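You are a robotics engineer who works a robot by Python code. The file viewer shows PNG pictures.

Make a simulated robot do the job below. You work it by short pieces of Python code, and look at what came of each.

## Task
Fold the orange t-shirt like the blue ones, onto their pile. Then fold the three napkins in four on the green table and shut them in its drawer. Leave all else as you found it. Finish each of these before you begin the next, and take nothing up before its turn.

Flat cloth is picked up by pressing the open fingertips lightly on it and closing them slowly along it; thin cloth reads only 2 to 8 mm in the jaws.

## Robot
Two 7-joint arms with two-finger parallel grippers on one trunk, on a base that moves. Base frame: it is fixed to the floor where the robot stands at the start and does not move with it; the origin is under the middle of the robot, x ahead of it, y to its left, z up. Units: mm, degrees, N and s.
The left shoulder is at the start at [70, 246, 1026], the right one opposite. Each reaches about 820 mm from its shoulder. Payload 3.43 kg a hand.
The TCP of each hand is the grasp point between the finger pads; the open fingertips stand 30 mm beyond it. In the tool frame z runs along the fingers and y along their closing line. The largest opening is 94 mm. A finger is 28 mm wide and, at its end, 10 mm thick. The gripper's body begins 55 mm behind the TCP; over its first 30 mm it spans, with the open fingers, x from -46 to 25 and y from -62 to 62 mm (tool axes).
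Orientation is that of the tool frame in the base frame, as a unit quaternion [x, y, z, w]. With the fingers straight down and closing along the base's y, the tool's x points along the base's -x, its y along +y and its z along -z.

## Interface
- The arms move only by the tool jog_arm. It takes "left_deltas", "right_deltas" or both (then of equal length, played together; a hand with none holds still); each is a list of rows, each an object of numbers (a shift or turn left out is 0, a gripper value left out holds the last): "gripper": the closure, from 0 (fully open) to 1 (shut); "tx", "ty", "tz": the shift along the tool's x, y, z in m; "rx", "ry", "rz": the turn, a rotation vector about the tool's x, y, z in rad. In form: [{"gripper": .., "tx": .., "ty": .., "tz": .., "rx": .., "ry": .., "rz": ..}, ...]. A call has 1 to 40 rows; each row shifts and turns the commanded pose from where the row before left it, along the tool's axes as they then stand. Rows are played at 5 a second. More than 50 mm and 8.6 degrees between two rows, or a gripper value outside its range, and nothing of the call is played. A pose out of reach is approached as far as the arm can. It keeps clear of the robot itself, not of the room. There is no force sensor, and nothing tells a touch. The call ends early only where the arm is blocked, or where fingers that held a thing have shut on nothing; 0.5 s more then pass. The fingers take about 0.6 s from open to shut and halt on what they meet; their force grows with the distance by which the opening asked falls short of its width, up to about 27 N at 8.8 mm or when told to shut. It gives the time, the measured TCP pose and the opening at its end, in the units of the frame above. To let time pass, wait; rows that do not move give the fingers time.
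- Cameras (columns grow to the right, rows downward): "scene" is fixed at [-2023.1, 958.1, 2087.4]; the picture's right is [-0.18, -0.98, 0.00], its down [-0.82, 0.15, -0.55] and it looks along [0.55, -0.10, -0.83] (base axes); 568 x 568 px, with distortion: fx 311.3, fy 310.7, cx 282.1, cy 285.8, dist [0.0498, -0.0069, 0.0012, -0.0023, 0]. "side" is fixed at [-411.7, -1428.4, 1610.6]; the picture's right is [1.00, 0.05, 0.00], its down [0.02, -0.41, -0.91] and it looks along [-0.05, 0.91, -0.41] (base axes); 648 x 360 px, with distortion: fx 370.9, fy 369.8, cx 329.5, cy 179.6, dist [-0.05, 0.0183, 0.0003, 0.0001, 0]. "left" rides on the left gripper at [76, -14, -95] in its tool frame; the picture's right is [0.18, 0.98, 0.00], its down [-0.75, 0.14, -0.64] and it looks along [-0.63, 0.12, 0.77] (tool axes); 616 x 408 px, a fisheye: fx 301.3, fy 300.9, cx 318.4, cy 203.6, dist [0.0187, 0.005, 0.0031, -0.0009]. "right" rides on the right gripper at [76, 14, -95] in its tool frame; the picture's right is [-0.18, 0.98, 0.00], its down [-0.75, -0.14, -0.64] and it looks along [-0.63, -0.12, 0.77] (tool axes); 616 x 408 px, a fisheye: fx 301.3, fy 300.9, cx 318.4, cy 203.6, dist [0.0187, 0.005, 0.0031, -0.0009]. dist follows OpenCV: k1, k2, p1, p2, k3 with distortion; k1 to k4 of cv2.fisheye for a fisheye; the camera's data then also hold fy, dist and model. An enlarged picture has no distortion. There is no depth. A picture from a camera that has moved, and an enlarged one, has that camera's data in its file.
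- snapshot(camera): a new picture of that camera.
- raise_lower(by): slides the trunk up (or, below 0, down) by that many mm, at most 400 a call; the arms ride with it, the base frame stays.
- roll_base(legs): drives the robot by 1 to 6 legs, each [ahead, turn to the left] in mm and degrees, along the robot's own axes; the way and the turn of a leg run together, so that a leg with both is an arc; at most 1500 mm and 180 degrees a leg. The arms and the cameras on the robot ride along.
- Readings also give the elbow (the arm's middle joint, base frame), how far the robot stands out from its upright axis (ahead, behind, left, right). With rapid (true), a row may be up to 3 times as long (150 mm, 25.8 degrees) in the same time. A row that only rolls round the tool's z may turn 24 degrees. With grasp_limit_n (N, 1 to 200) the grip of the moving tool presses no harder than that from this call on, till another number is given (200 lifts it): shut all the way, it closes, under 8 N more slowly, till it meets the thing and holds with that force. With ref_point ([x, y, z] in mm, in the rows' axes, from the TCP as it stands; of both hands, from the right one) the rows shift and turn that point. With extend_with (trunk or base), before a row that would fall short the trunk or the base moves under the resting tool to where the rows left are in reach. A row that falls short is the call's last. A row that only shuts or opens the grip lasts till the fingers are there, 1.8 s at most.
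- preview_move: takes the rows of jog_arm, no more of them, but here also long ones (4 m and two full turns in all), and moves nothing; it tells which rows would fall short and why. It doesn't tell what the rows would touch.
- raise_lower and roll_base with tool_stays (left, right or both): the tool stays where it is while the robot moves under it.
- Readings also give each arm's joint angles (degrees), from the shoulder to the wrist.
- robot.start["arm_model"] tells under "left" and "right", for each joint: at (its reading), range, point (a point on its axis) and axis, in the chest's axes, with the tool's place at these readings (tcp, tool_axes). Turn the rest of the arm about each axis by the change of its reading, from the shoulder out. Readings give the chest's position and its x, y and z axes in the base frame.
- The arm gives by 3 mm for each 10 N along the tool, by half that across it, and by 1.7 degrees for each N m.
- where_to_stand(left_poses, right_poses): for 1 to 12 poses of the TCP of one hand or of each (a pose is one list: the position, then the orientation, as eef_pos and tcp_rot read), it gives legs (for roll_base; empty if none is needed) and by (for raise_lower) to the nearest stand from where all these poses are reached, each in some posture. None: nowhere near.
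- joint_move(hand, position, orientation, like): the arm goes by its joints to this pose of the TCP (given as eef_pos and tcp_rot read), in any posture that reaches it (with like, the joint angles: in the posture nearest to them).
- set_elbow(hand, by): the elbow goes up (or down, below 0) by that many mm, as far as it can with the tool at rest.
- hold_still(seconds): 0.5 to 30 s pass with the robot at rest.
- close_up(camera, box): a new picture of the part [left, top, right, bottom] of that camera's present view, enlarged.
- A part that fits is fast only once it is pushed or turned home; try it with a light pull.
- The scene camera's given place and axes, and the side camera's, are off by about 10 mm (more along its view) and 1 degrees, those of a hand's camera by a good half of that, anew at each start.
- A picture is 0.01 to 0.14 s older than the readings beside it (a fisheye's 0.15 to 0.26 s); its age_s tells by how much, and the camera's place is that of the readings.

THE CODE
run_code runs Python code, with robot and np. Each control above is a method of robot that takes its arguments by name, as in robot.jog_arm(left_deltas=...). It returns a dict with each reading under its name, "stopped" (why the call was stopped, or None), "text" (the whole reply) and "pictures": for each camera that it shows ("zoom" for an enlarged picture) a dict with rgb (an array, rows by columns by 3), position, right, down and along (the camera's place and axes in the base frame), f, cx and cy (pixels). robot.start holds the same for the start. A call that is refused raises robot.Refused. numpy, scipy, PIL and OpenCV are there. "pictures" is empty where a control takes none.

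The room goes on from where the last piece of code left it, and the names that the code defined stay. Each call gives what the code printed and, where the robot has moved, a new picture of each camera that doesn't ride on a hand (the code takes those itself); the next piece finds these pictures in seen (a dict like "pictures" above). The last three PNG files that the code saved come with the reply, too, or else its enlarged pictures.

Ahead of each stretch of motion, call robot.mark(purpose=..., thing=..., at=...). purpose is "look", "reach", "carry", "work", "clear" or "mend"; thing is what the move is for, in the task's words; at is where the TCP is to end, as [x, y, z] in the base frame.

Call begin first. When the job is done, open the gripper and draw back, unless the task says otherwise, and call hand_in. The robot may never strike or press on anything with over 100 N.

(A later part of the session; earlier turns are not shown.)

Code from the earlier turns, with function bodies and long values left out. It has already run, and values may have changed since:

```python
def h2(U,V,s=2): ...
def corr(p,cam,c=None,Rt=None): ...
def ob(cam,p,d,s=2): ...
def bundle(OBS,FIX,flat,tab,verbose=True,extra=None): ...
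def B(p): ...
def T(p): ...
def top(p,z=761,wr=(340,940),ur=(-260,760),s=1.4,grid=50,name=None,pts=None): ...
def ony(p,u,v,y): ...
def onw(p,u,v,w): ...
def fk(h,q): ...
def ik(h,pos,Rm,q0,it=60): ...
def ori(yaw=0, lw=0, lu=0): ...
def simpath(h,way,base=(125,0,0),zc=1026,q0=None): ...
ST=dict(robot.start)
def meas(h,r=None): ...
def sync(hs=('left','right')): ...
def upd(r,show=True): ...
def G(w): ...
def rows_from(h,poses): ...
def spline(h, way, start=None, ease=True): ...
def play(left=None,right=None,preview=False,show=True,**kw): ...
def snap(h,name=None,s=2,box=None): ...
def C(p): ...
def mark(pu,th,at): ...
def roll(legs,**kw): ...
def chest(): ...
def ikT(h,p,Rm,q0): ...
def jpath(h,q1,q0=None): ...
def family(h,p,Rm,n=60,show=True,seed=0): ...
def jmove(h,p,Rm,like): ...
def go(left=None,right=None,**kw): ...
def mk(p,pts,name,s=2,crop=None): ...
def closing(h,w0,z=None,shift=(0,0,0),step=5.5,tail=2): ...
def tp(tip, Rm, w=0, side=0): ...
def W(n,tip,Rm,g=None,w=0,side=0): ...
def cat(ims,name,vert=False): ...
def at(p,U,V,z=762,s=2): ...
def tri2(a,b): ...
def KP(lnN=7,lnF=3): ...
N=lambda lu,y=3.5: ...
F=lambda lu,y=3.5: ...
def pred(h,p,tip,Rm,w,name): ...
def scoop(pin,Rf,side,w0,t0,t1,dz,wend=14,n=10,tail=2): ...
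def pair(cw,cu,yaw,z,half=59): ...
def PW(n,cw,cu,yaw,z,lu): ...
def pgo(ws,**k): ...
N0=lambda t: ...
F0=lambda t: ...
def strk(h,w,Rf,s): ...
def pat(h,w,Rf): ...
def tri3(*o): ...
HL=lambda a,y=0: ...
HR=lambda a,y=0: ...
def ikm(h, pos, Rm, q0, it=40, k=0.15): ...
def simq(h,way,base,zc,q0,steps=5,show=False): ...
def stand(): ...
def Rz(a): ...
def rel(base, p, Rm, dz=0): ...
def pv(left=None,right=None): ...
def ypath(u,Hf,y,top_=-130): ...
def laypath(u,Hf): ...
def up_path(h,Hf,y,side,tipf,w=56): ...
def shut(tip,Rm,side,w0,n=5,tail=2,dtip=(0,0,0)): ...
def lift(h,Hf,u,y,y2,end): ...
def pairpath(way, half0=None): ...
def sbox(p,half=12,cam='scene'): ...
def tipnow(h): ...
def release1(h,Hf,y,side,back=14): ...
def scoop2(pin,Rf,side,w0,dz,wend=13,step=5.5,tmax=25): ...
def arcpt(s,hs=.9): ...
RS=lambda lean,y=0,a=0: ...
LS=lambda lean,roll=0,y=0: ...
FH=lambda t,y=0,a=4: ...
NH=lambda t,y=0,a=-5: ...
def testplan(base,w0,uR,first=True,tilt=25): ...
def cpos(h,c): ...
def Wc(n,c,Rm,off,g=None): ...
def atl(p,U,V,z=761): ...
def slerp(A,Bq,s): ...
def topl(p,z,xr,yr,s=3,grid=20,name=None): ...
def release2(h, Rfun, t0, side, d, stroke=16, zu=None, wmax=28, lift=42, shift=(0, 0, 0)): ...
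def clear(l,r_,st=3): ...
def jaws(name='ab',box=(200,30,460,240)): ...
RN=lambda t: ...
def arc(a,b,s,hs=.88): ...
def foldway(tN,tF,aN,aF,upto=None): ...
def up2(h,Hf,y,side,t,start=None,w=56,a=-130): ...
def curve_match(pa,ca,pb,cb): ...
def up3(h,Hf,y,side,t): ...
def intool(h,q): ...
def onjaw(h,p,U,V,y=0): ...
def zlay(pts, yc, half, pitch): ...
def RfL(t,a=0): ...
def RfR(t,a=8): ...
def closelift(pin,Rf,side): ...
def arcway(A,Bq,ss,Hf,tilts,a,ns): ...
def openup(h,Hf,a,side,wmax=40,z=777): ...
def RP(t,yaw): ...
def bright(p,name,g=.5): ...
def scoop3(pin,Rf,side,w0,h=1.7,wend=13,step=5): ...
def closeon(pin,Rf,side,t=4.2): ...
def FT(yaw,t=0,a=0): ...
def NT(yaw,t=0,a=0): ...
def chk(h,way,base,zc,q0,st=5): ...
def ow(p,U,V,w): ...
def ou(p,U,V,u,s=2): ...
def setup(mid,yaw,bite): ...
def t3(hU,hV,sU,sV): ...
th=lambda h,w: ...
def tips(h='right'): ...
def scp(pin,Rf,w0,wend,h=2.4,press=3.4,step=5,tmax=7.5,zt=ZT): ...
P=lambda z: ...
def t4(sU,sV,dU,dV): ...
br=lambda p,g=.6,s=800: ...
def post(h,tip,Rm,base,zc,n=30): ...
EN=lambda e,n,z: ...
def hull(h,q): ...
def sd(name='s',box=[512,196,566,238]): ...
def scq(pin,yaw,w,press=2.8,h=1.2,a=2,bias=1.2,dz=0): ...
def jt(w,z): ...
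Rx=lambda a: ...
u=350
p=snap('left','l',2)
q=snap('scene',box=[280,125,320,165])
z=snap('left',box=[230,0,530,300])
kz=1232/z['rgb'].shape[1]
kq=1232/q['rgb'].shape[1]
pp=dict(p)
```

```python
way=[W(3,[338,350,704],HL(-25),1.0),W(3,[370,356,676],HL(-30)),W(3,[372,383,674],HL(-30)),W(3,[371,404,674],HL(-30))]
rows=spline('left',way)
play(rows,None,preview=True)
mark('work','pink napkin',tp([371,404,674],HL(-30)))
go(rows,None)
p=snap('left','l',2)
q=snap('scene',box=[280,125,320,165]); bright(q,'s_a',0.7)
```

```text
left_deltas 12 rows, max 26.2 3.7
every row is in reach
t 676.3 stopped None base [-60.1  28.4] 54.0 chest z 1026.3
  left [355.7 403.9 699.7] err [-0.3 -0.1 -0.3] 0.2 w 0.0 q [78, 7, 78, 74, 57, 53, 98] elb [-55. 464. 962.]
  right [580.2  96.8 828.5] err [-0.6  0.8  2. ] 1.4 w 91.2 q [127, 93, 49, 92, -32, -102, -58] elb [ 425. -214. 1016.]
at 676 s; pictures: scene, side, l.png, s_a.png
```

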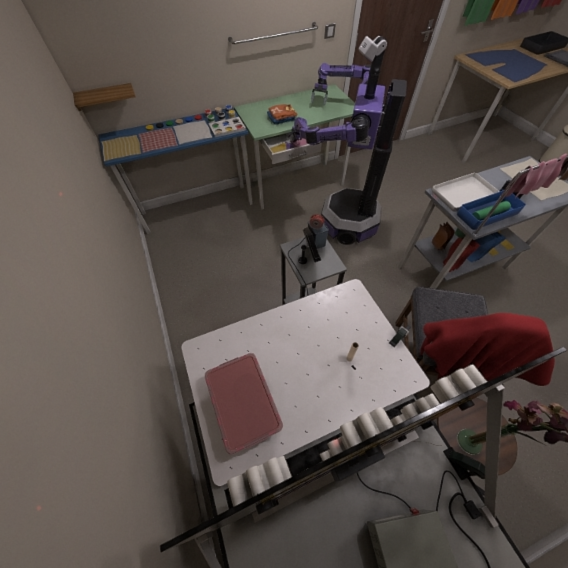

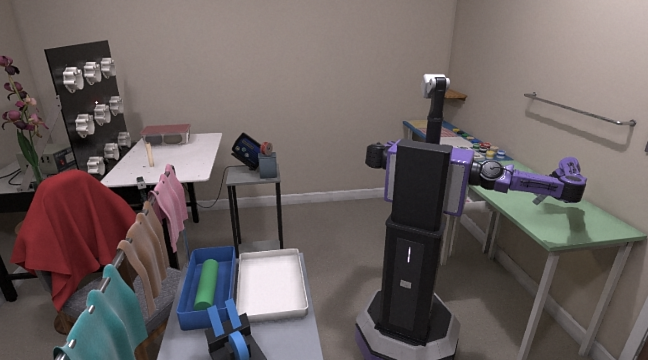

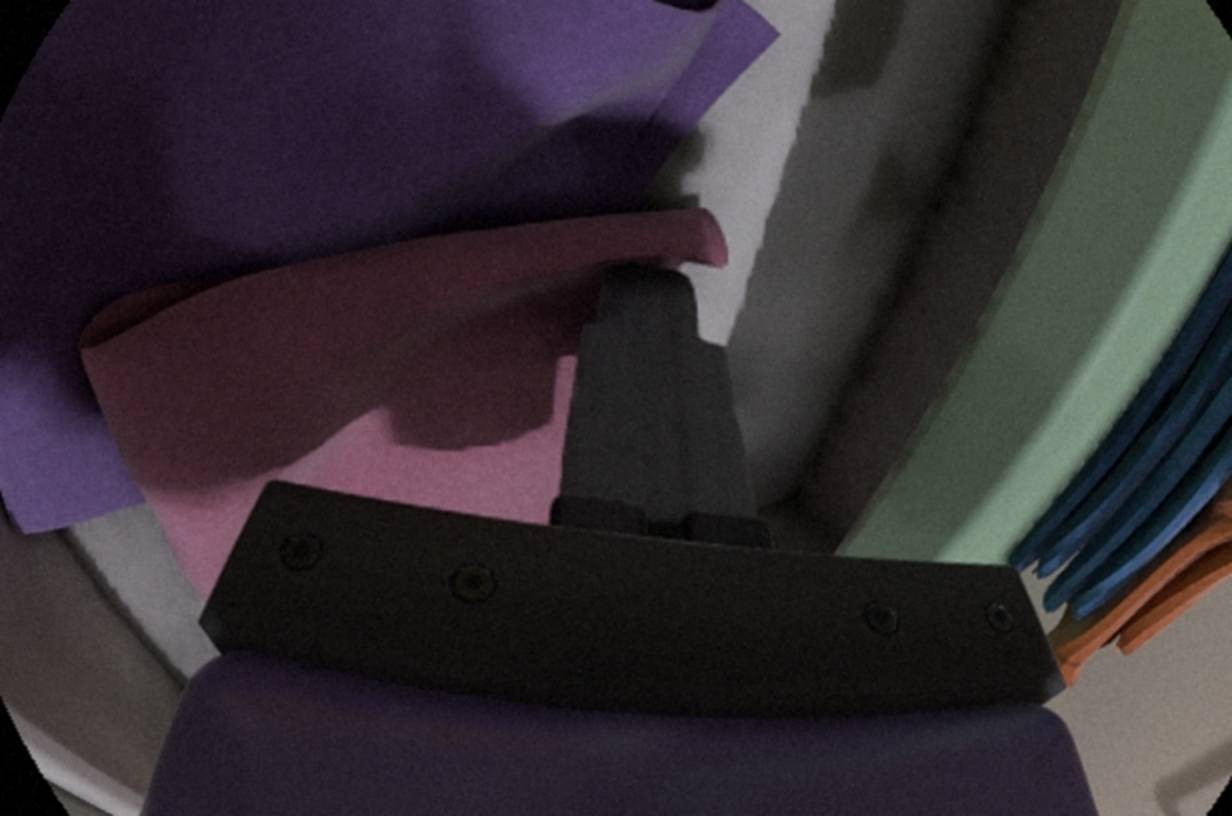

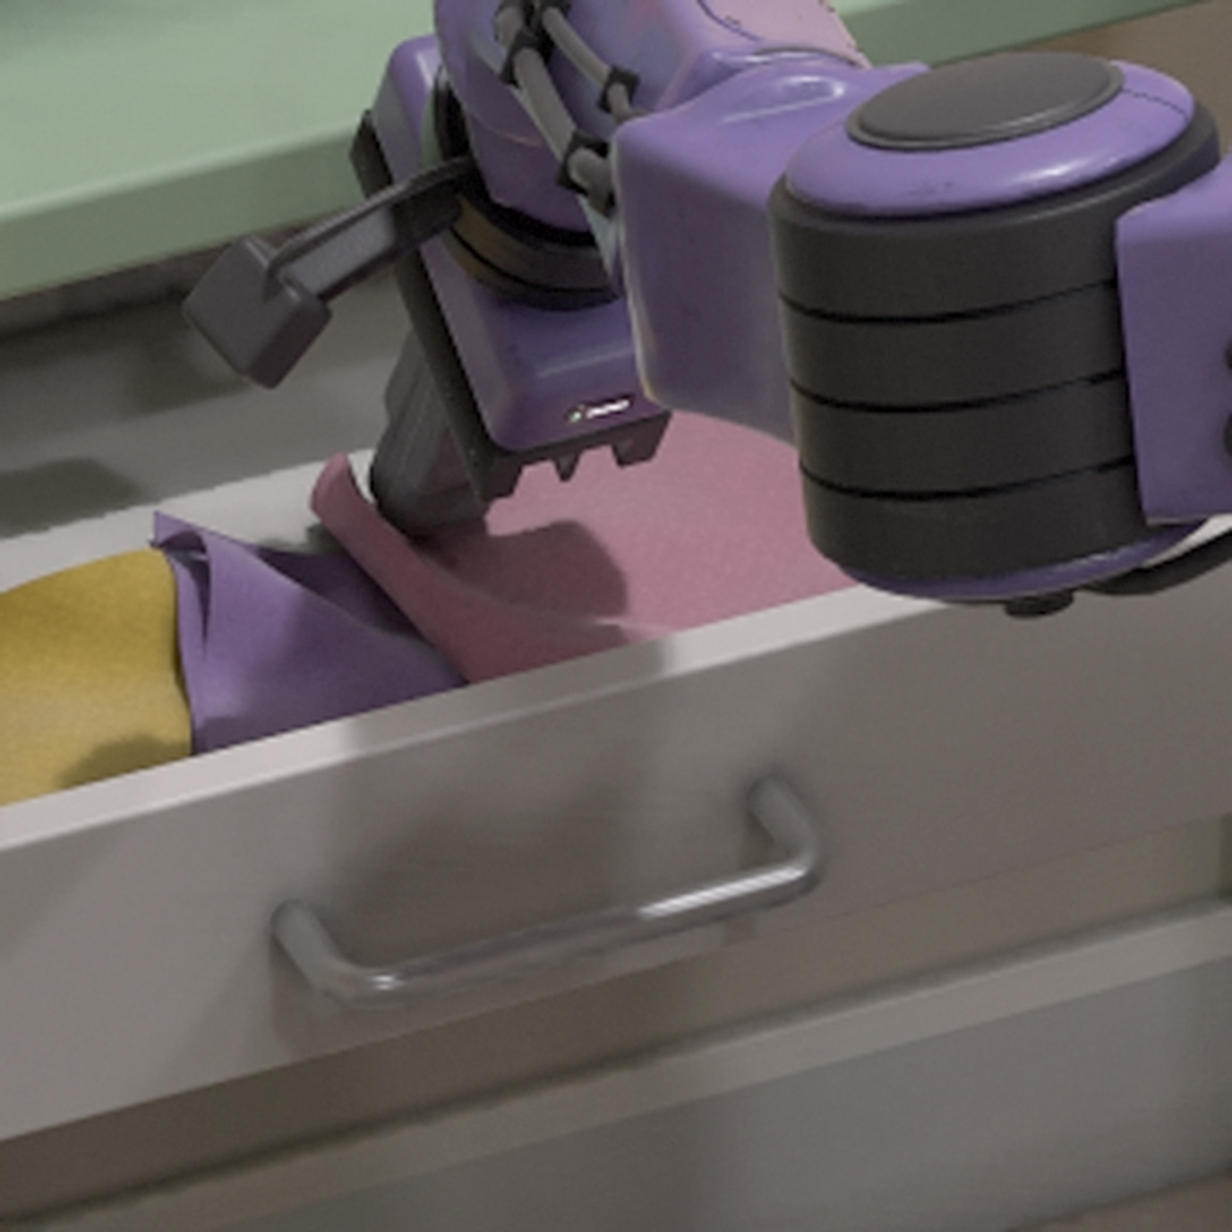

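```python
kq=1232/q['rgb'].shape[1]
print('ridge top',tri2((p,722,255,2),(q,343,457,kq)))
print('ridge out',tri2((p,703,210,2),(q,312,505,kq)))
way=[W(2,[362,402,696],HL(-30)),W(4,[305,400,755],HL(-26))]
mark('clear','pink napkin',tp([305,400,755],HL(-26)))
go(spline('left',way),None)
p=snap('left','l',2)
q=snap('scene',box=[280,125,320,165]); bright(q,'s_a',0.7)
pp=dict(p); pp['rgb']=(255*(p['rgb']/255.)**.65).astype(np.uint8)
top(pp,z=667,wr=(200,440),ur=(250,520),s=4,grid=20,name='t')
```

```text
ridge top (array([381.2, 424.4, 683.4]), [1.1, 1.1])
ridge out (array([381.7, 431.7, 672.4]), [0.0, 0.0])
t 678.2 stopped None base [-60.1  28.4] 54.0 chest z 1026.0
  left [291.4 400.2 781.4] err [-0.4  0.2 -0.6] 0.2 w 0.0 q [91, 19, 77, 96, 60, 63, 101] elb [-104.  500. 1024.]
  right [580.1  96.9 828.5] err [-0.7  0.9  2. ] 1.4 w 91.2 q [127, 93, 49, 92, -31, -102, -58] elb [ 425. -214. 1016.]
at 678 s; pictures: scene, side, l.png, s_a.png, t.png
```

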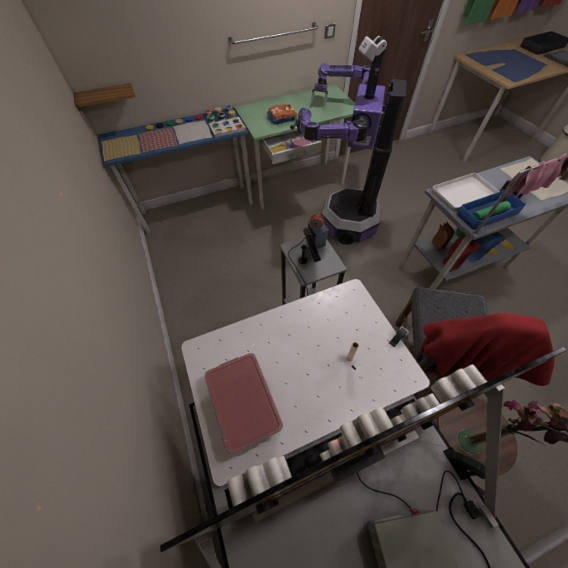

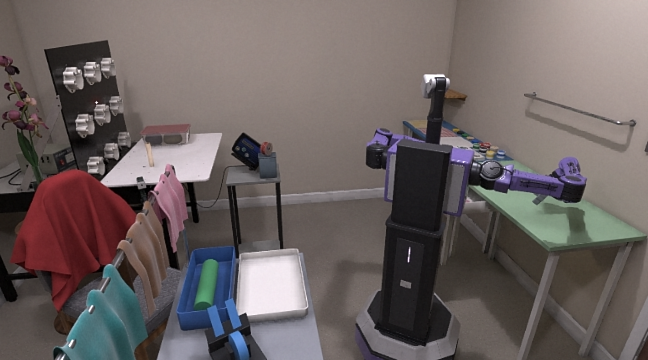

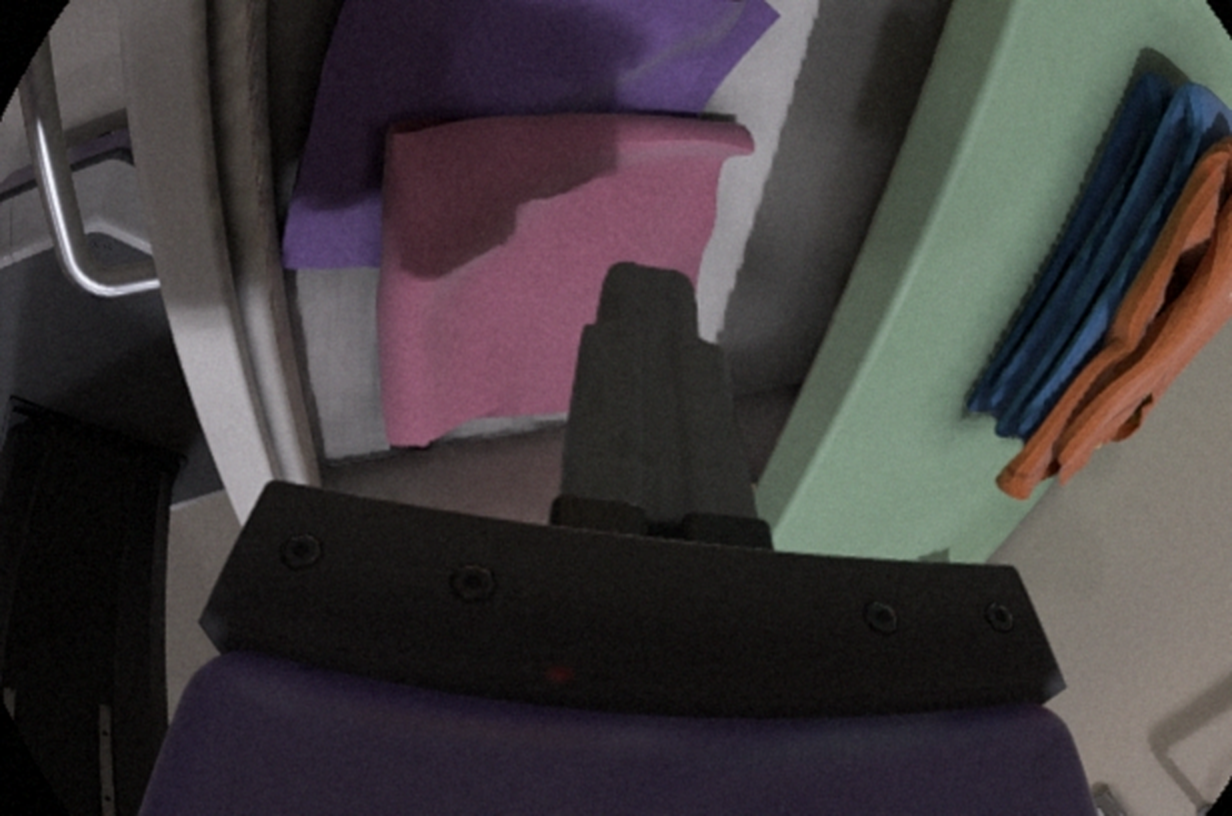

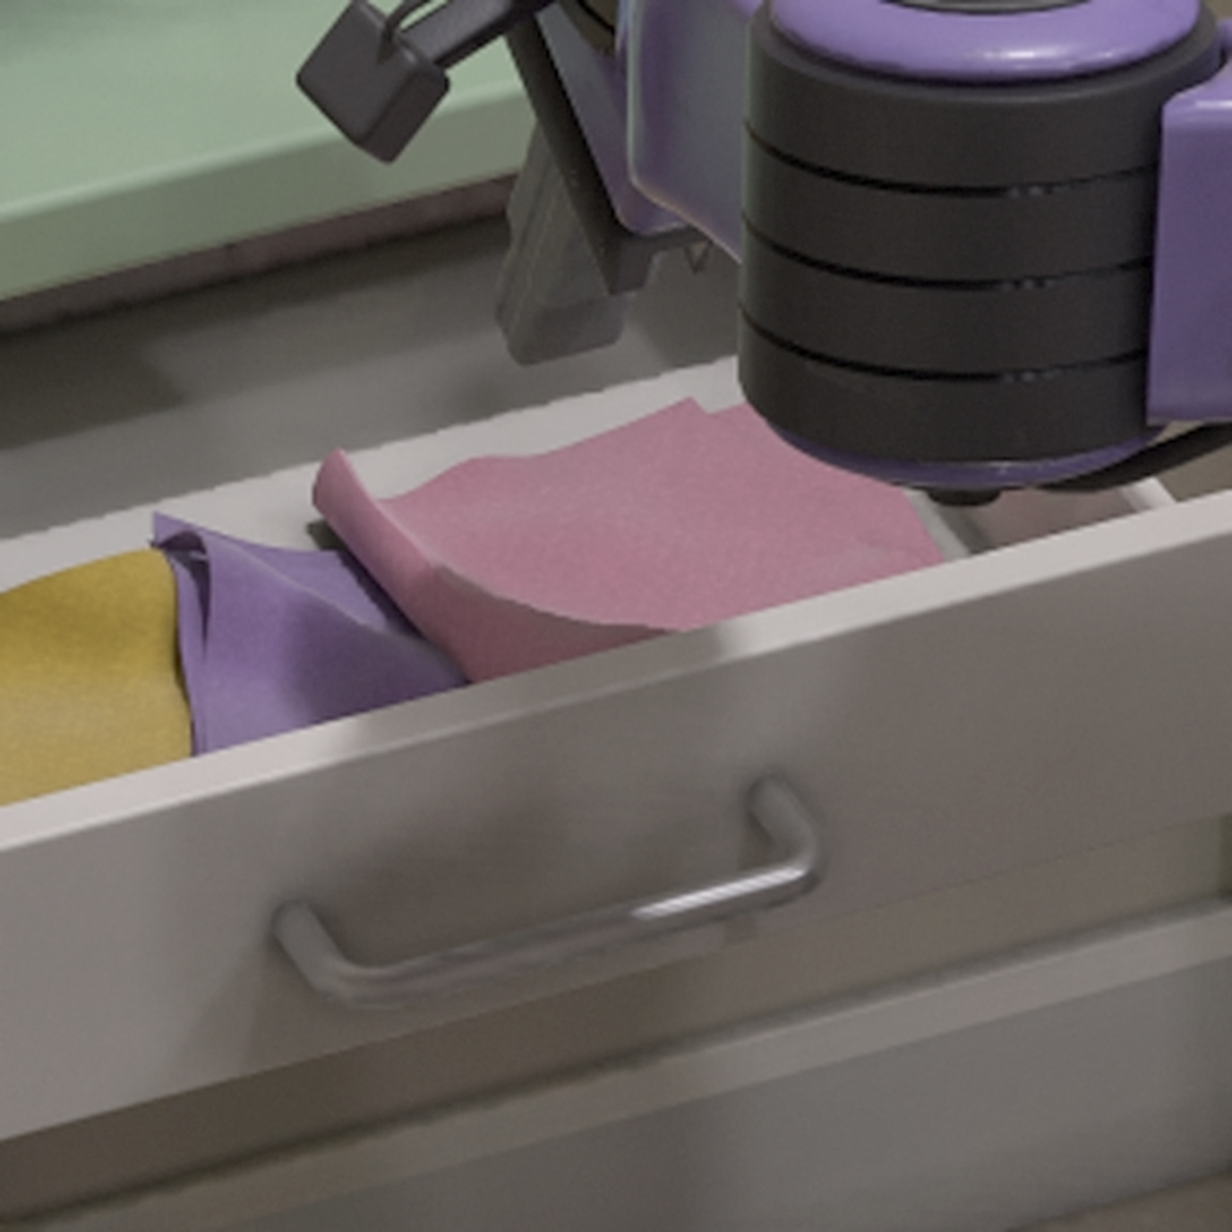

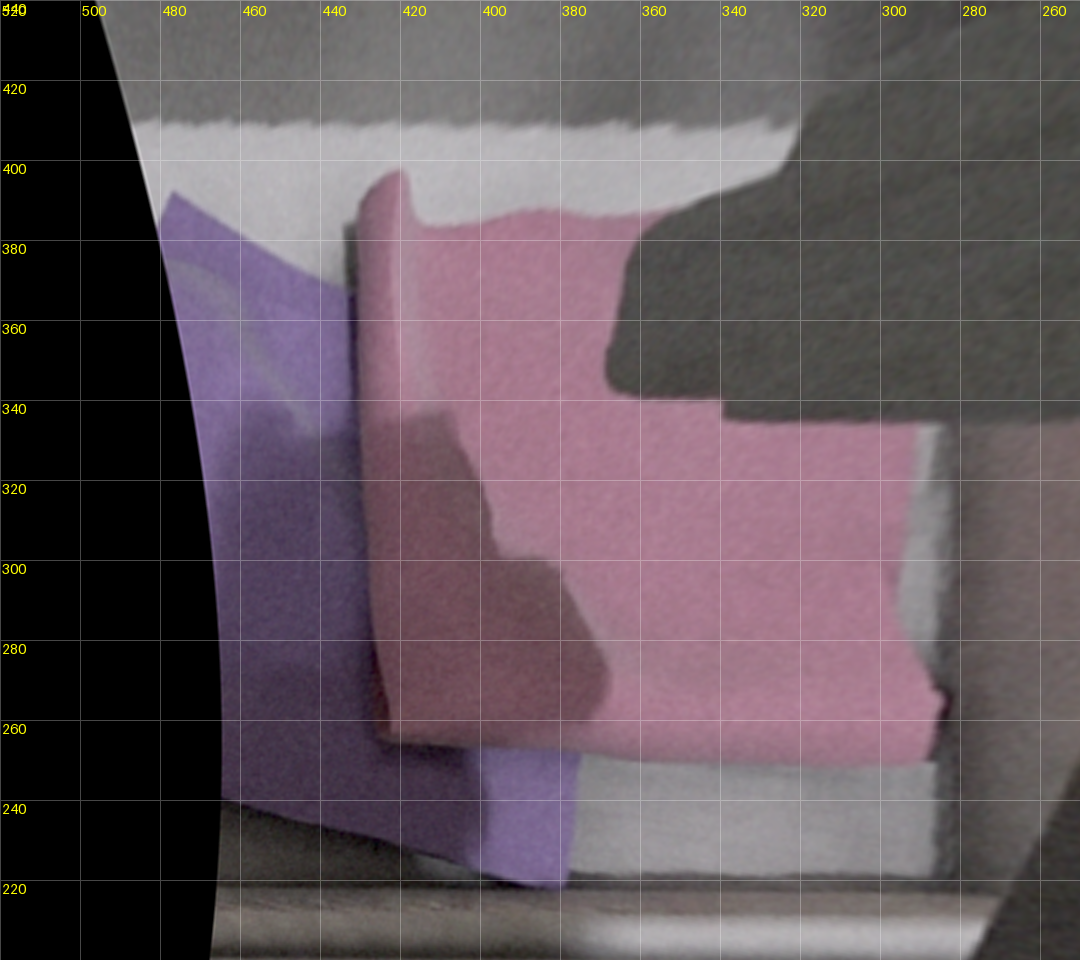

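```python
kq=1232/q['rgb'].shape[1]
print('lip',tri2((p,752,148,2),(q,340,450,kq)))
print('top corner',at(q,693,400,668,kq).round(),'notch',at(q,708,413,667,kq).round(),'2nd',at(q,745,406,666,kq).round())
print('purple corner',tri2((p,780,14,2),(q,157,513,kq)))
q2=snap('scene',box=[262,122,312,172]); bright(q2,'s_b',0.7)
z=snap('left',box=[130,0,420,290]); bright(z,'lz',0.7)
```

```text
lip (array([377.4, 425.9, 688.3]), [0.0, 0.0])
top corner [392. 319. 668.] notch [386. 317. 667.] 2nd [387. 306. 666.]
purple corner (array([377.8, 476.2, 683.1]), [0.5, 0.5])
at 678 s; pictures: s_b.png, lz.png
```

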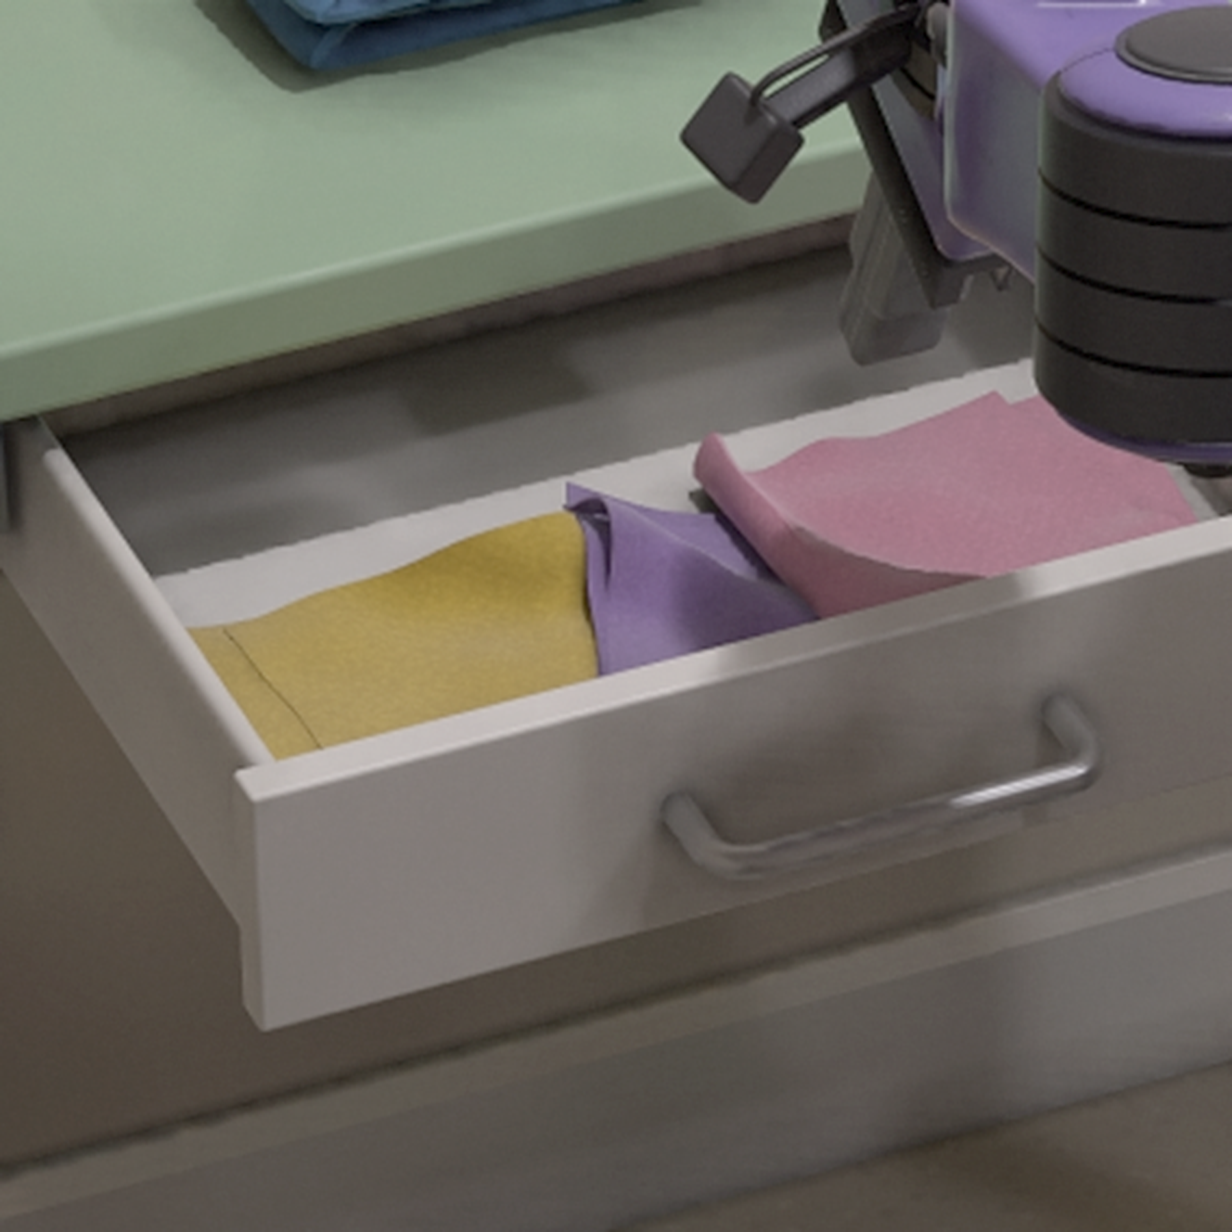

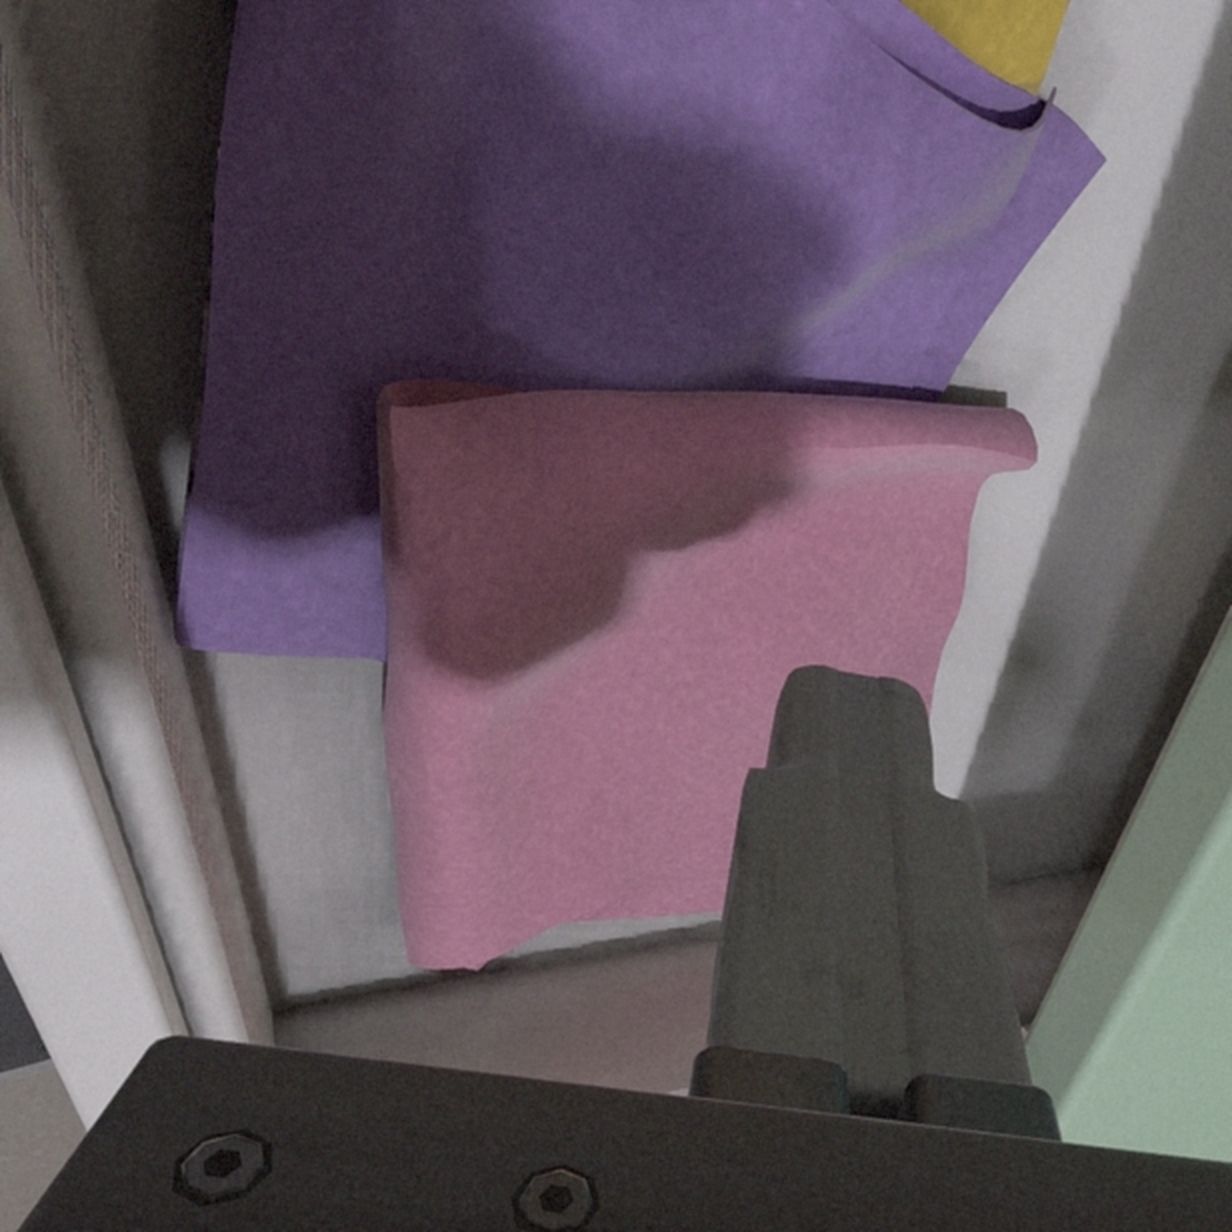

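```python
R=HL(-22)
way=[W(3,[350,362,705],R),W(3,[368,353,671.5],R),W(4,[367,326,671.5],R)]
rows=spline('left',way)
play(rows,None,preview=True)
mark('mend','pink napkin',tp([367,326,671.5],R))
go(rows,None)
p=snap('left','l',2)
q=snap('scene',box=[280,125,320,165]); bright(q,'s_a',0.7)
pp=dict(p); pp['rgb']=(255*(p['rgb']/255.)**.65).astype(np.uint8)
top(pp,z=667,wr=(200,440),ur=(250,520),s=4,grid=20,name='t')
```

```text
left_deltas 10 rows, max 31.0 1.3
every row is in reach
t 680.7 stopped None base [-60.1  28.4] 54.0 chest z 1026.0
  left [354.9 325.4 698.6] err [-0.8 -0.6 -0.7] 0.0 w 0.0 q [82, -3, 74, 75, 58, 62, 104] elb [-16. 436. 977.]
  right [580.2  96.8 828.5] err [-0.6  0.8  2. ] 1.4 w 91.2 q [127, 93, 49, 92, -31, -102, -58] elb [ 425. -214. 1016.]
at 681 s; pictures: scene, side, l.png, s_a.png, t.png
```

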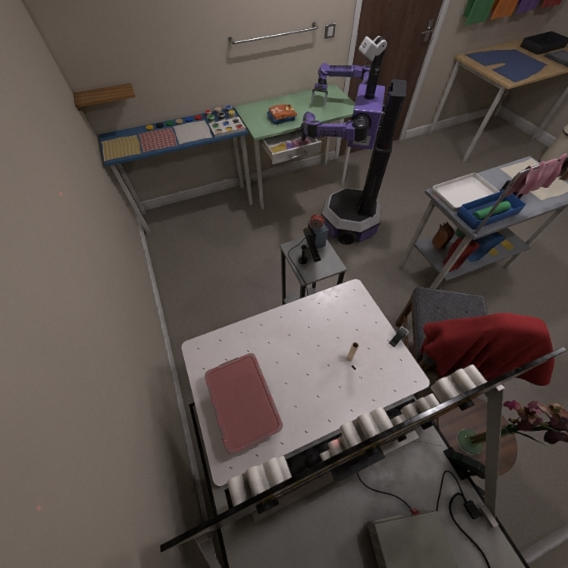

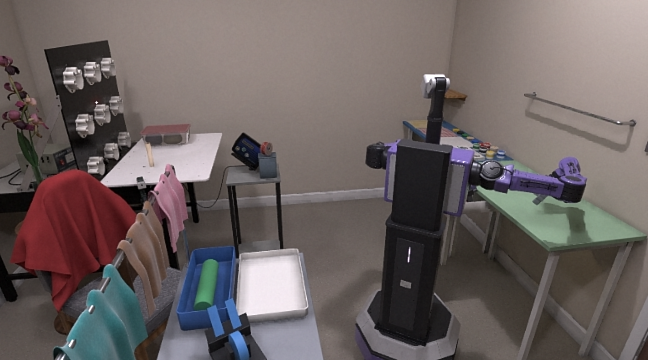

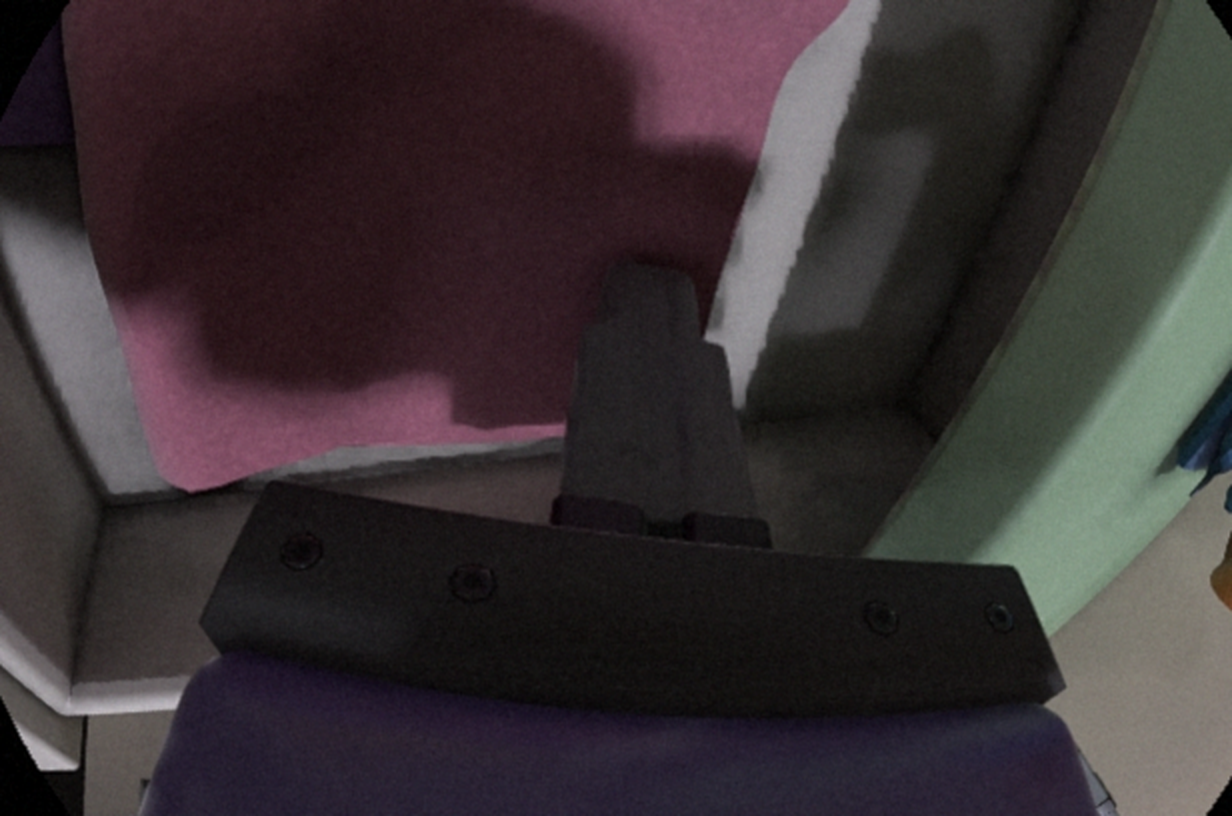

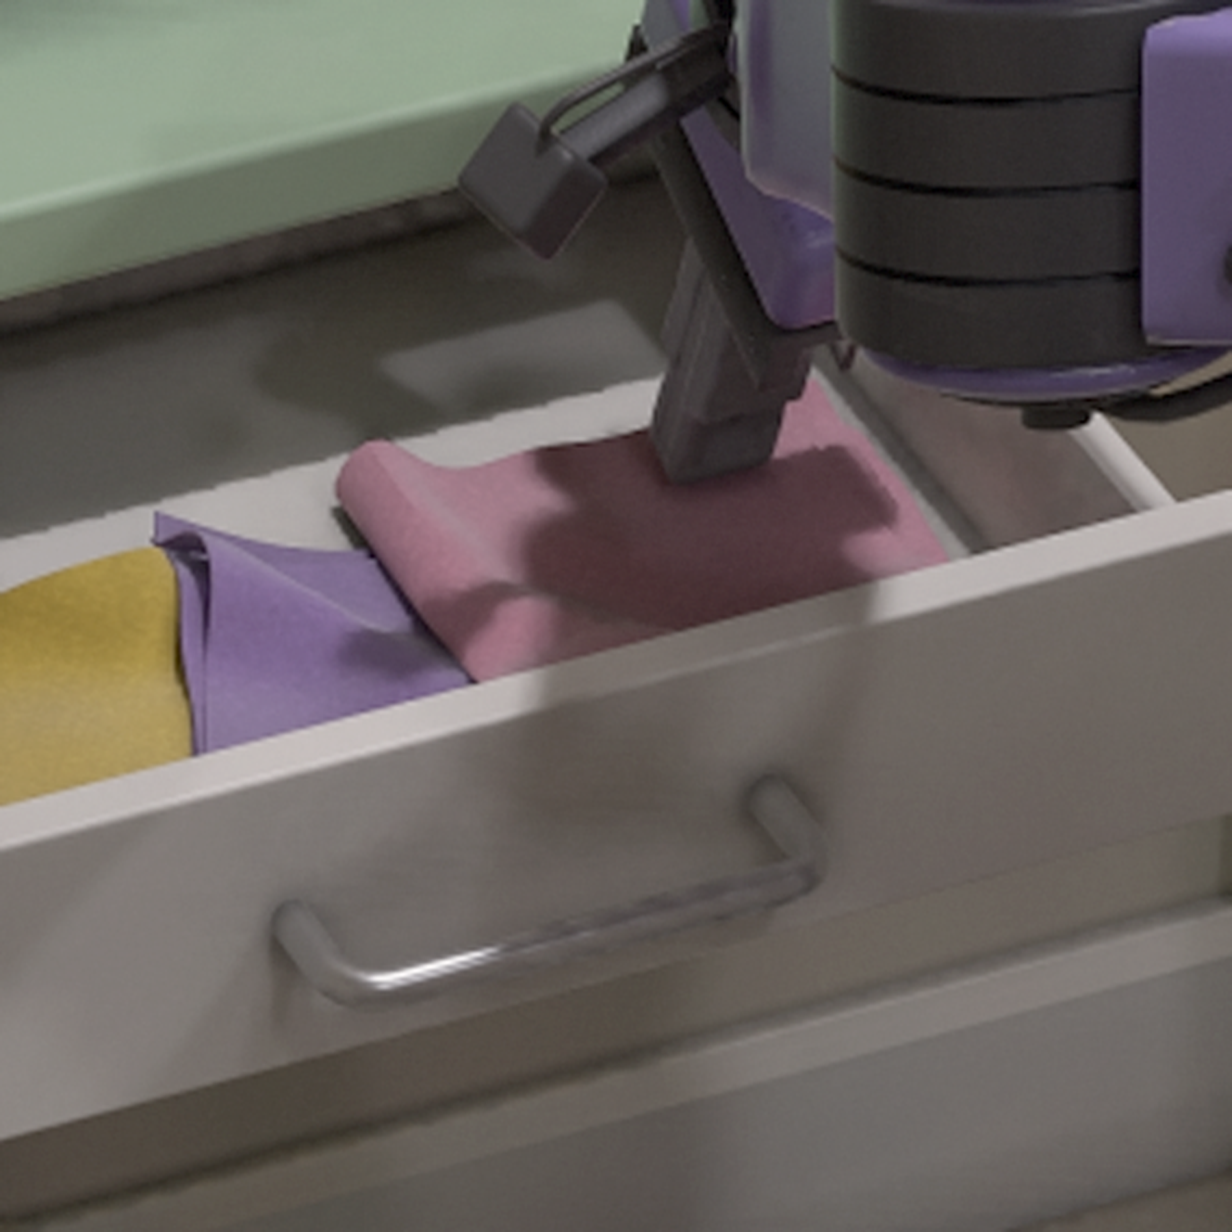

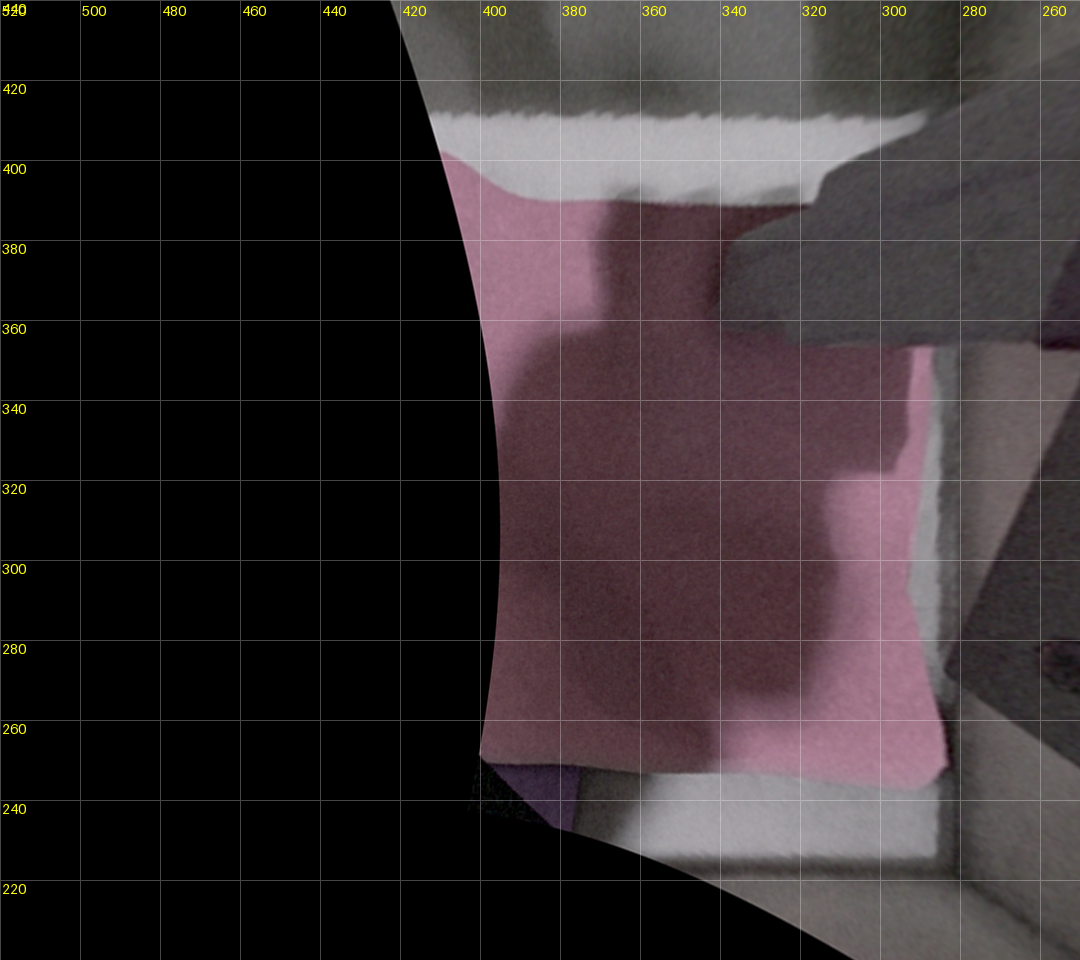

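```python
way=[W(2,[358,329,695],HL(-22)),W(3,[305,375,752],HL(-28)),W(3,[235,420,762],HL(-35),G(27))]
rows=spline('left',way)
ax=HL(-42)[:,2]; bar=np.array([160.5,455,688.]); gp=bar+16*ax
rest=spline('left',[W(3,[160,448,745],HL(-41)),W(2,gp-42*ax,HL(-42)),W(3,gp,HL(-42)),W(8,gp+[215,0,0],HL(-42))],start=rows[-1])
print(simq('left',[(r[0],r[1]) for r in rows+rest],stand(),1026,ST['left_joint angles'],5,False))
play(rows+rest,None,preview=True)
mark('clear','pink napkin',rows[-1][0])
go(rows,None)
p=snap('left','l',2)
q=snap('scene',box=[262,122,322,182]); bright(q,'s_a',0.7)
pp=dict(p); pp['rgb']=(255*(p['rgb']/255.)**.65).astype(np.uint8)
top(pp,z=667,wr=(130,440),ur=(250,560),s=3.5,grid=20,name='t')
```

```text
(np.float64(0.10629090636141113), np.float64(18.323453138324965), array([72.3, 12.1, 83. , 71.1, 57. , 38.6, 94.1]))
left_deltas 24 rows, max 35.6 2.3
every row is in reach
t 682.9 stopped None base [-60.1  28.4] 54.0 chest z 1026.0
  left [217.5 419.3 786.8] err [-0.3 -0.7  0.2] 0.2 w 26.9 q [90, 39, 76, 115, 51, 54, 108] elb [-203.  523. 1017.]
  right [580.2  96.8 828.4] err [-0.6  0.8  1.9] 1.4 w 91.2 q [127, 93, 49, 92, -31, -102, -58] elb [ 424. -215. 1016.]
at 683 s; pictures: scene, side, l.png, s_a.png, t.png
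```

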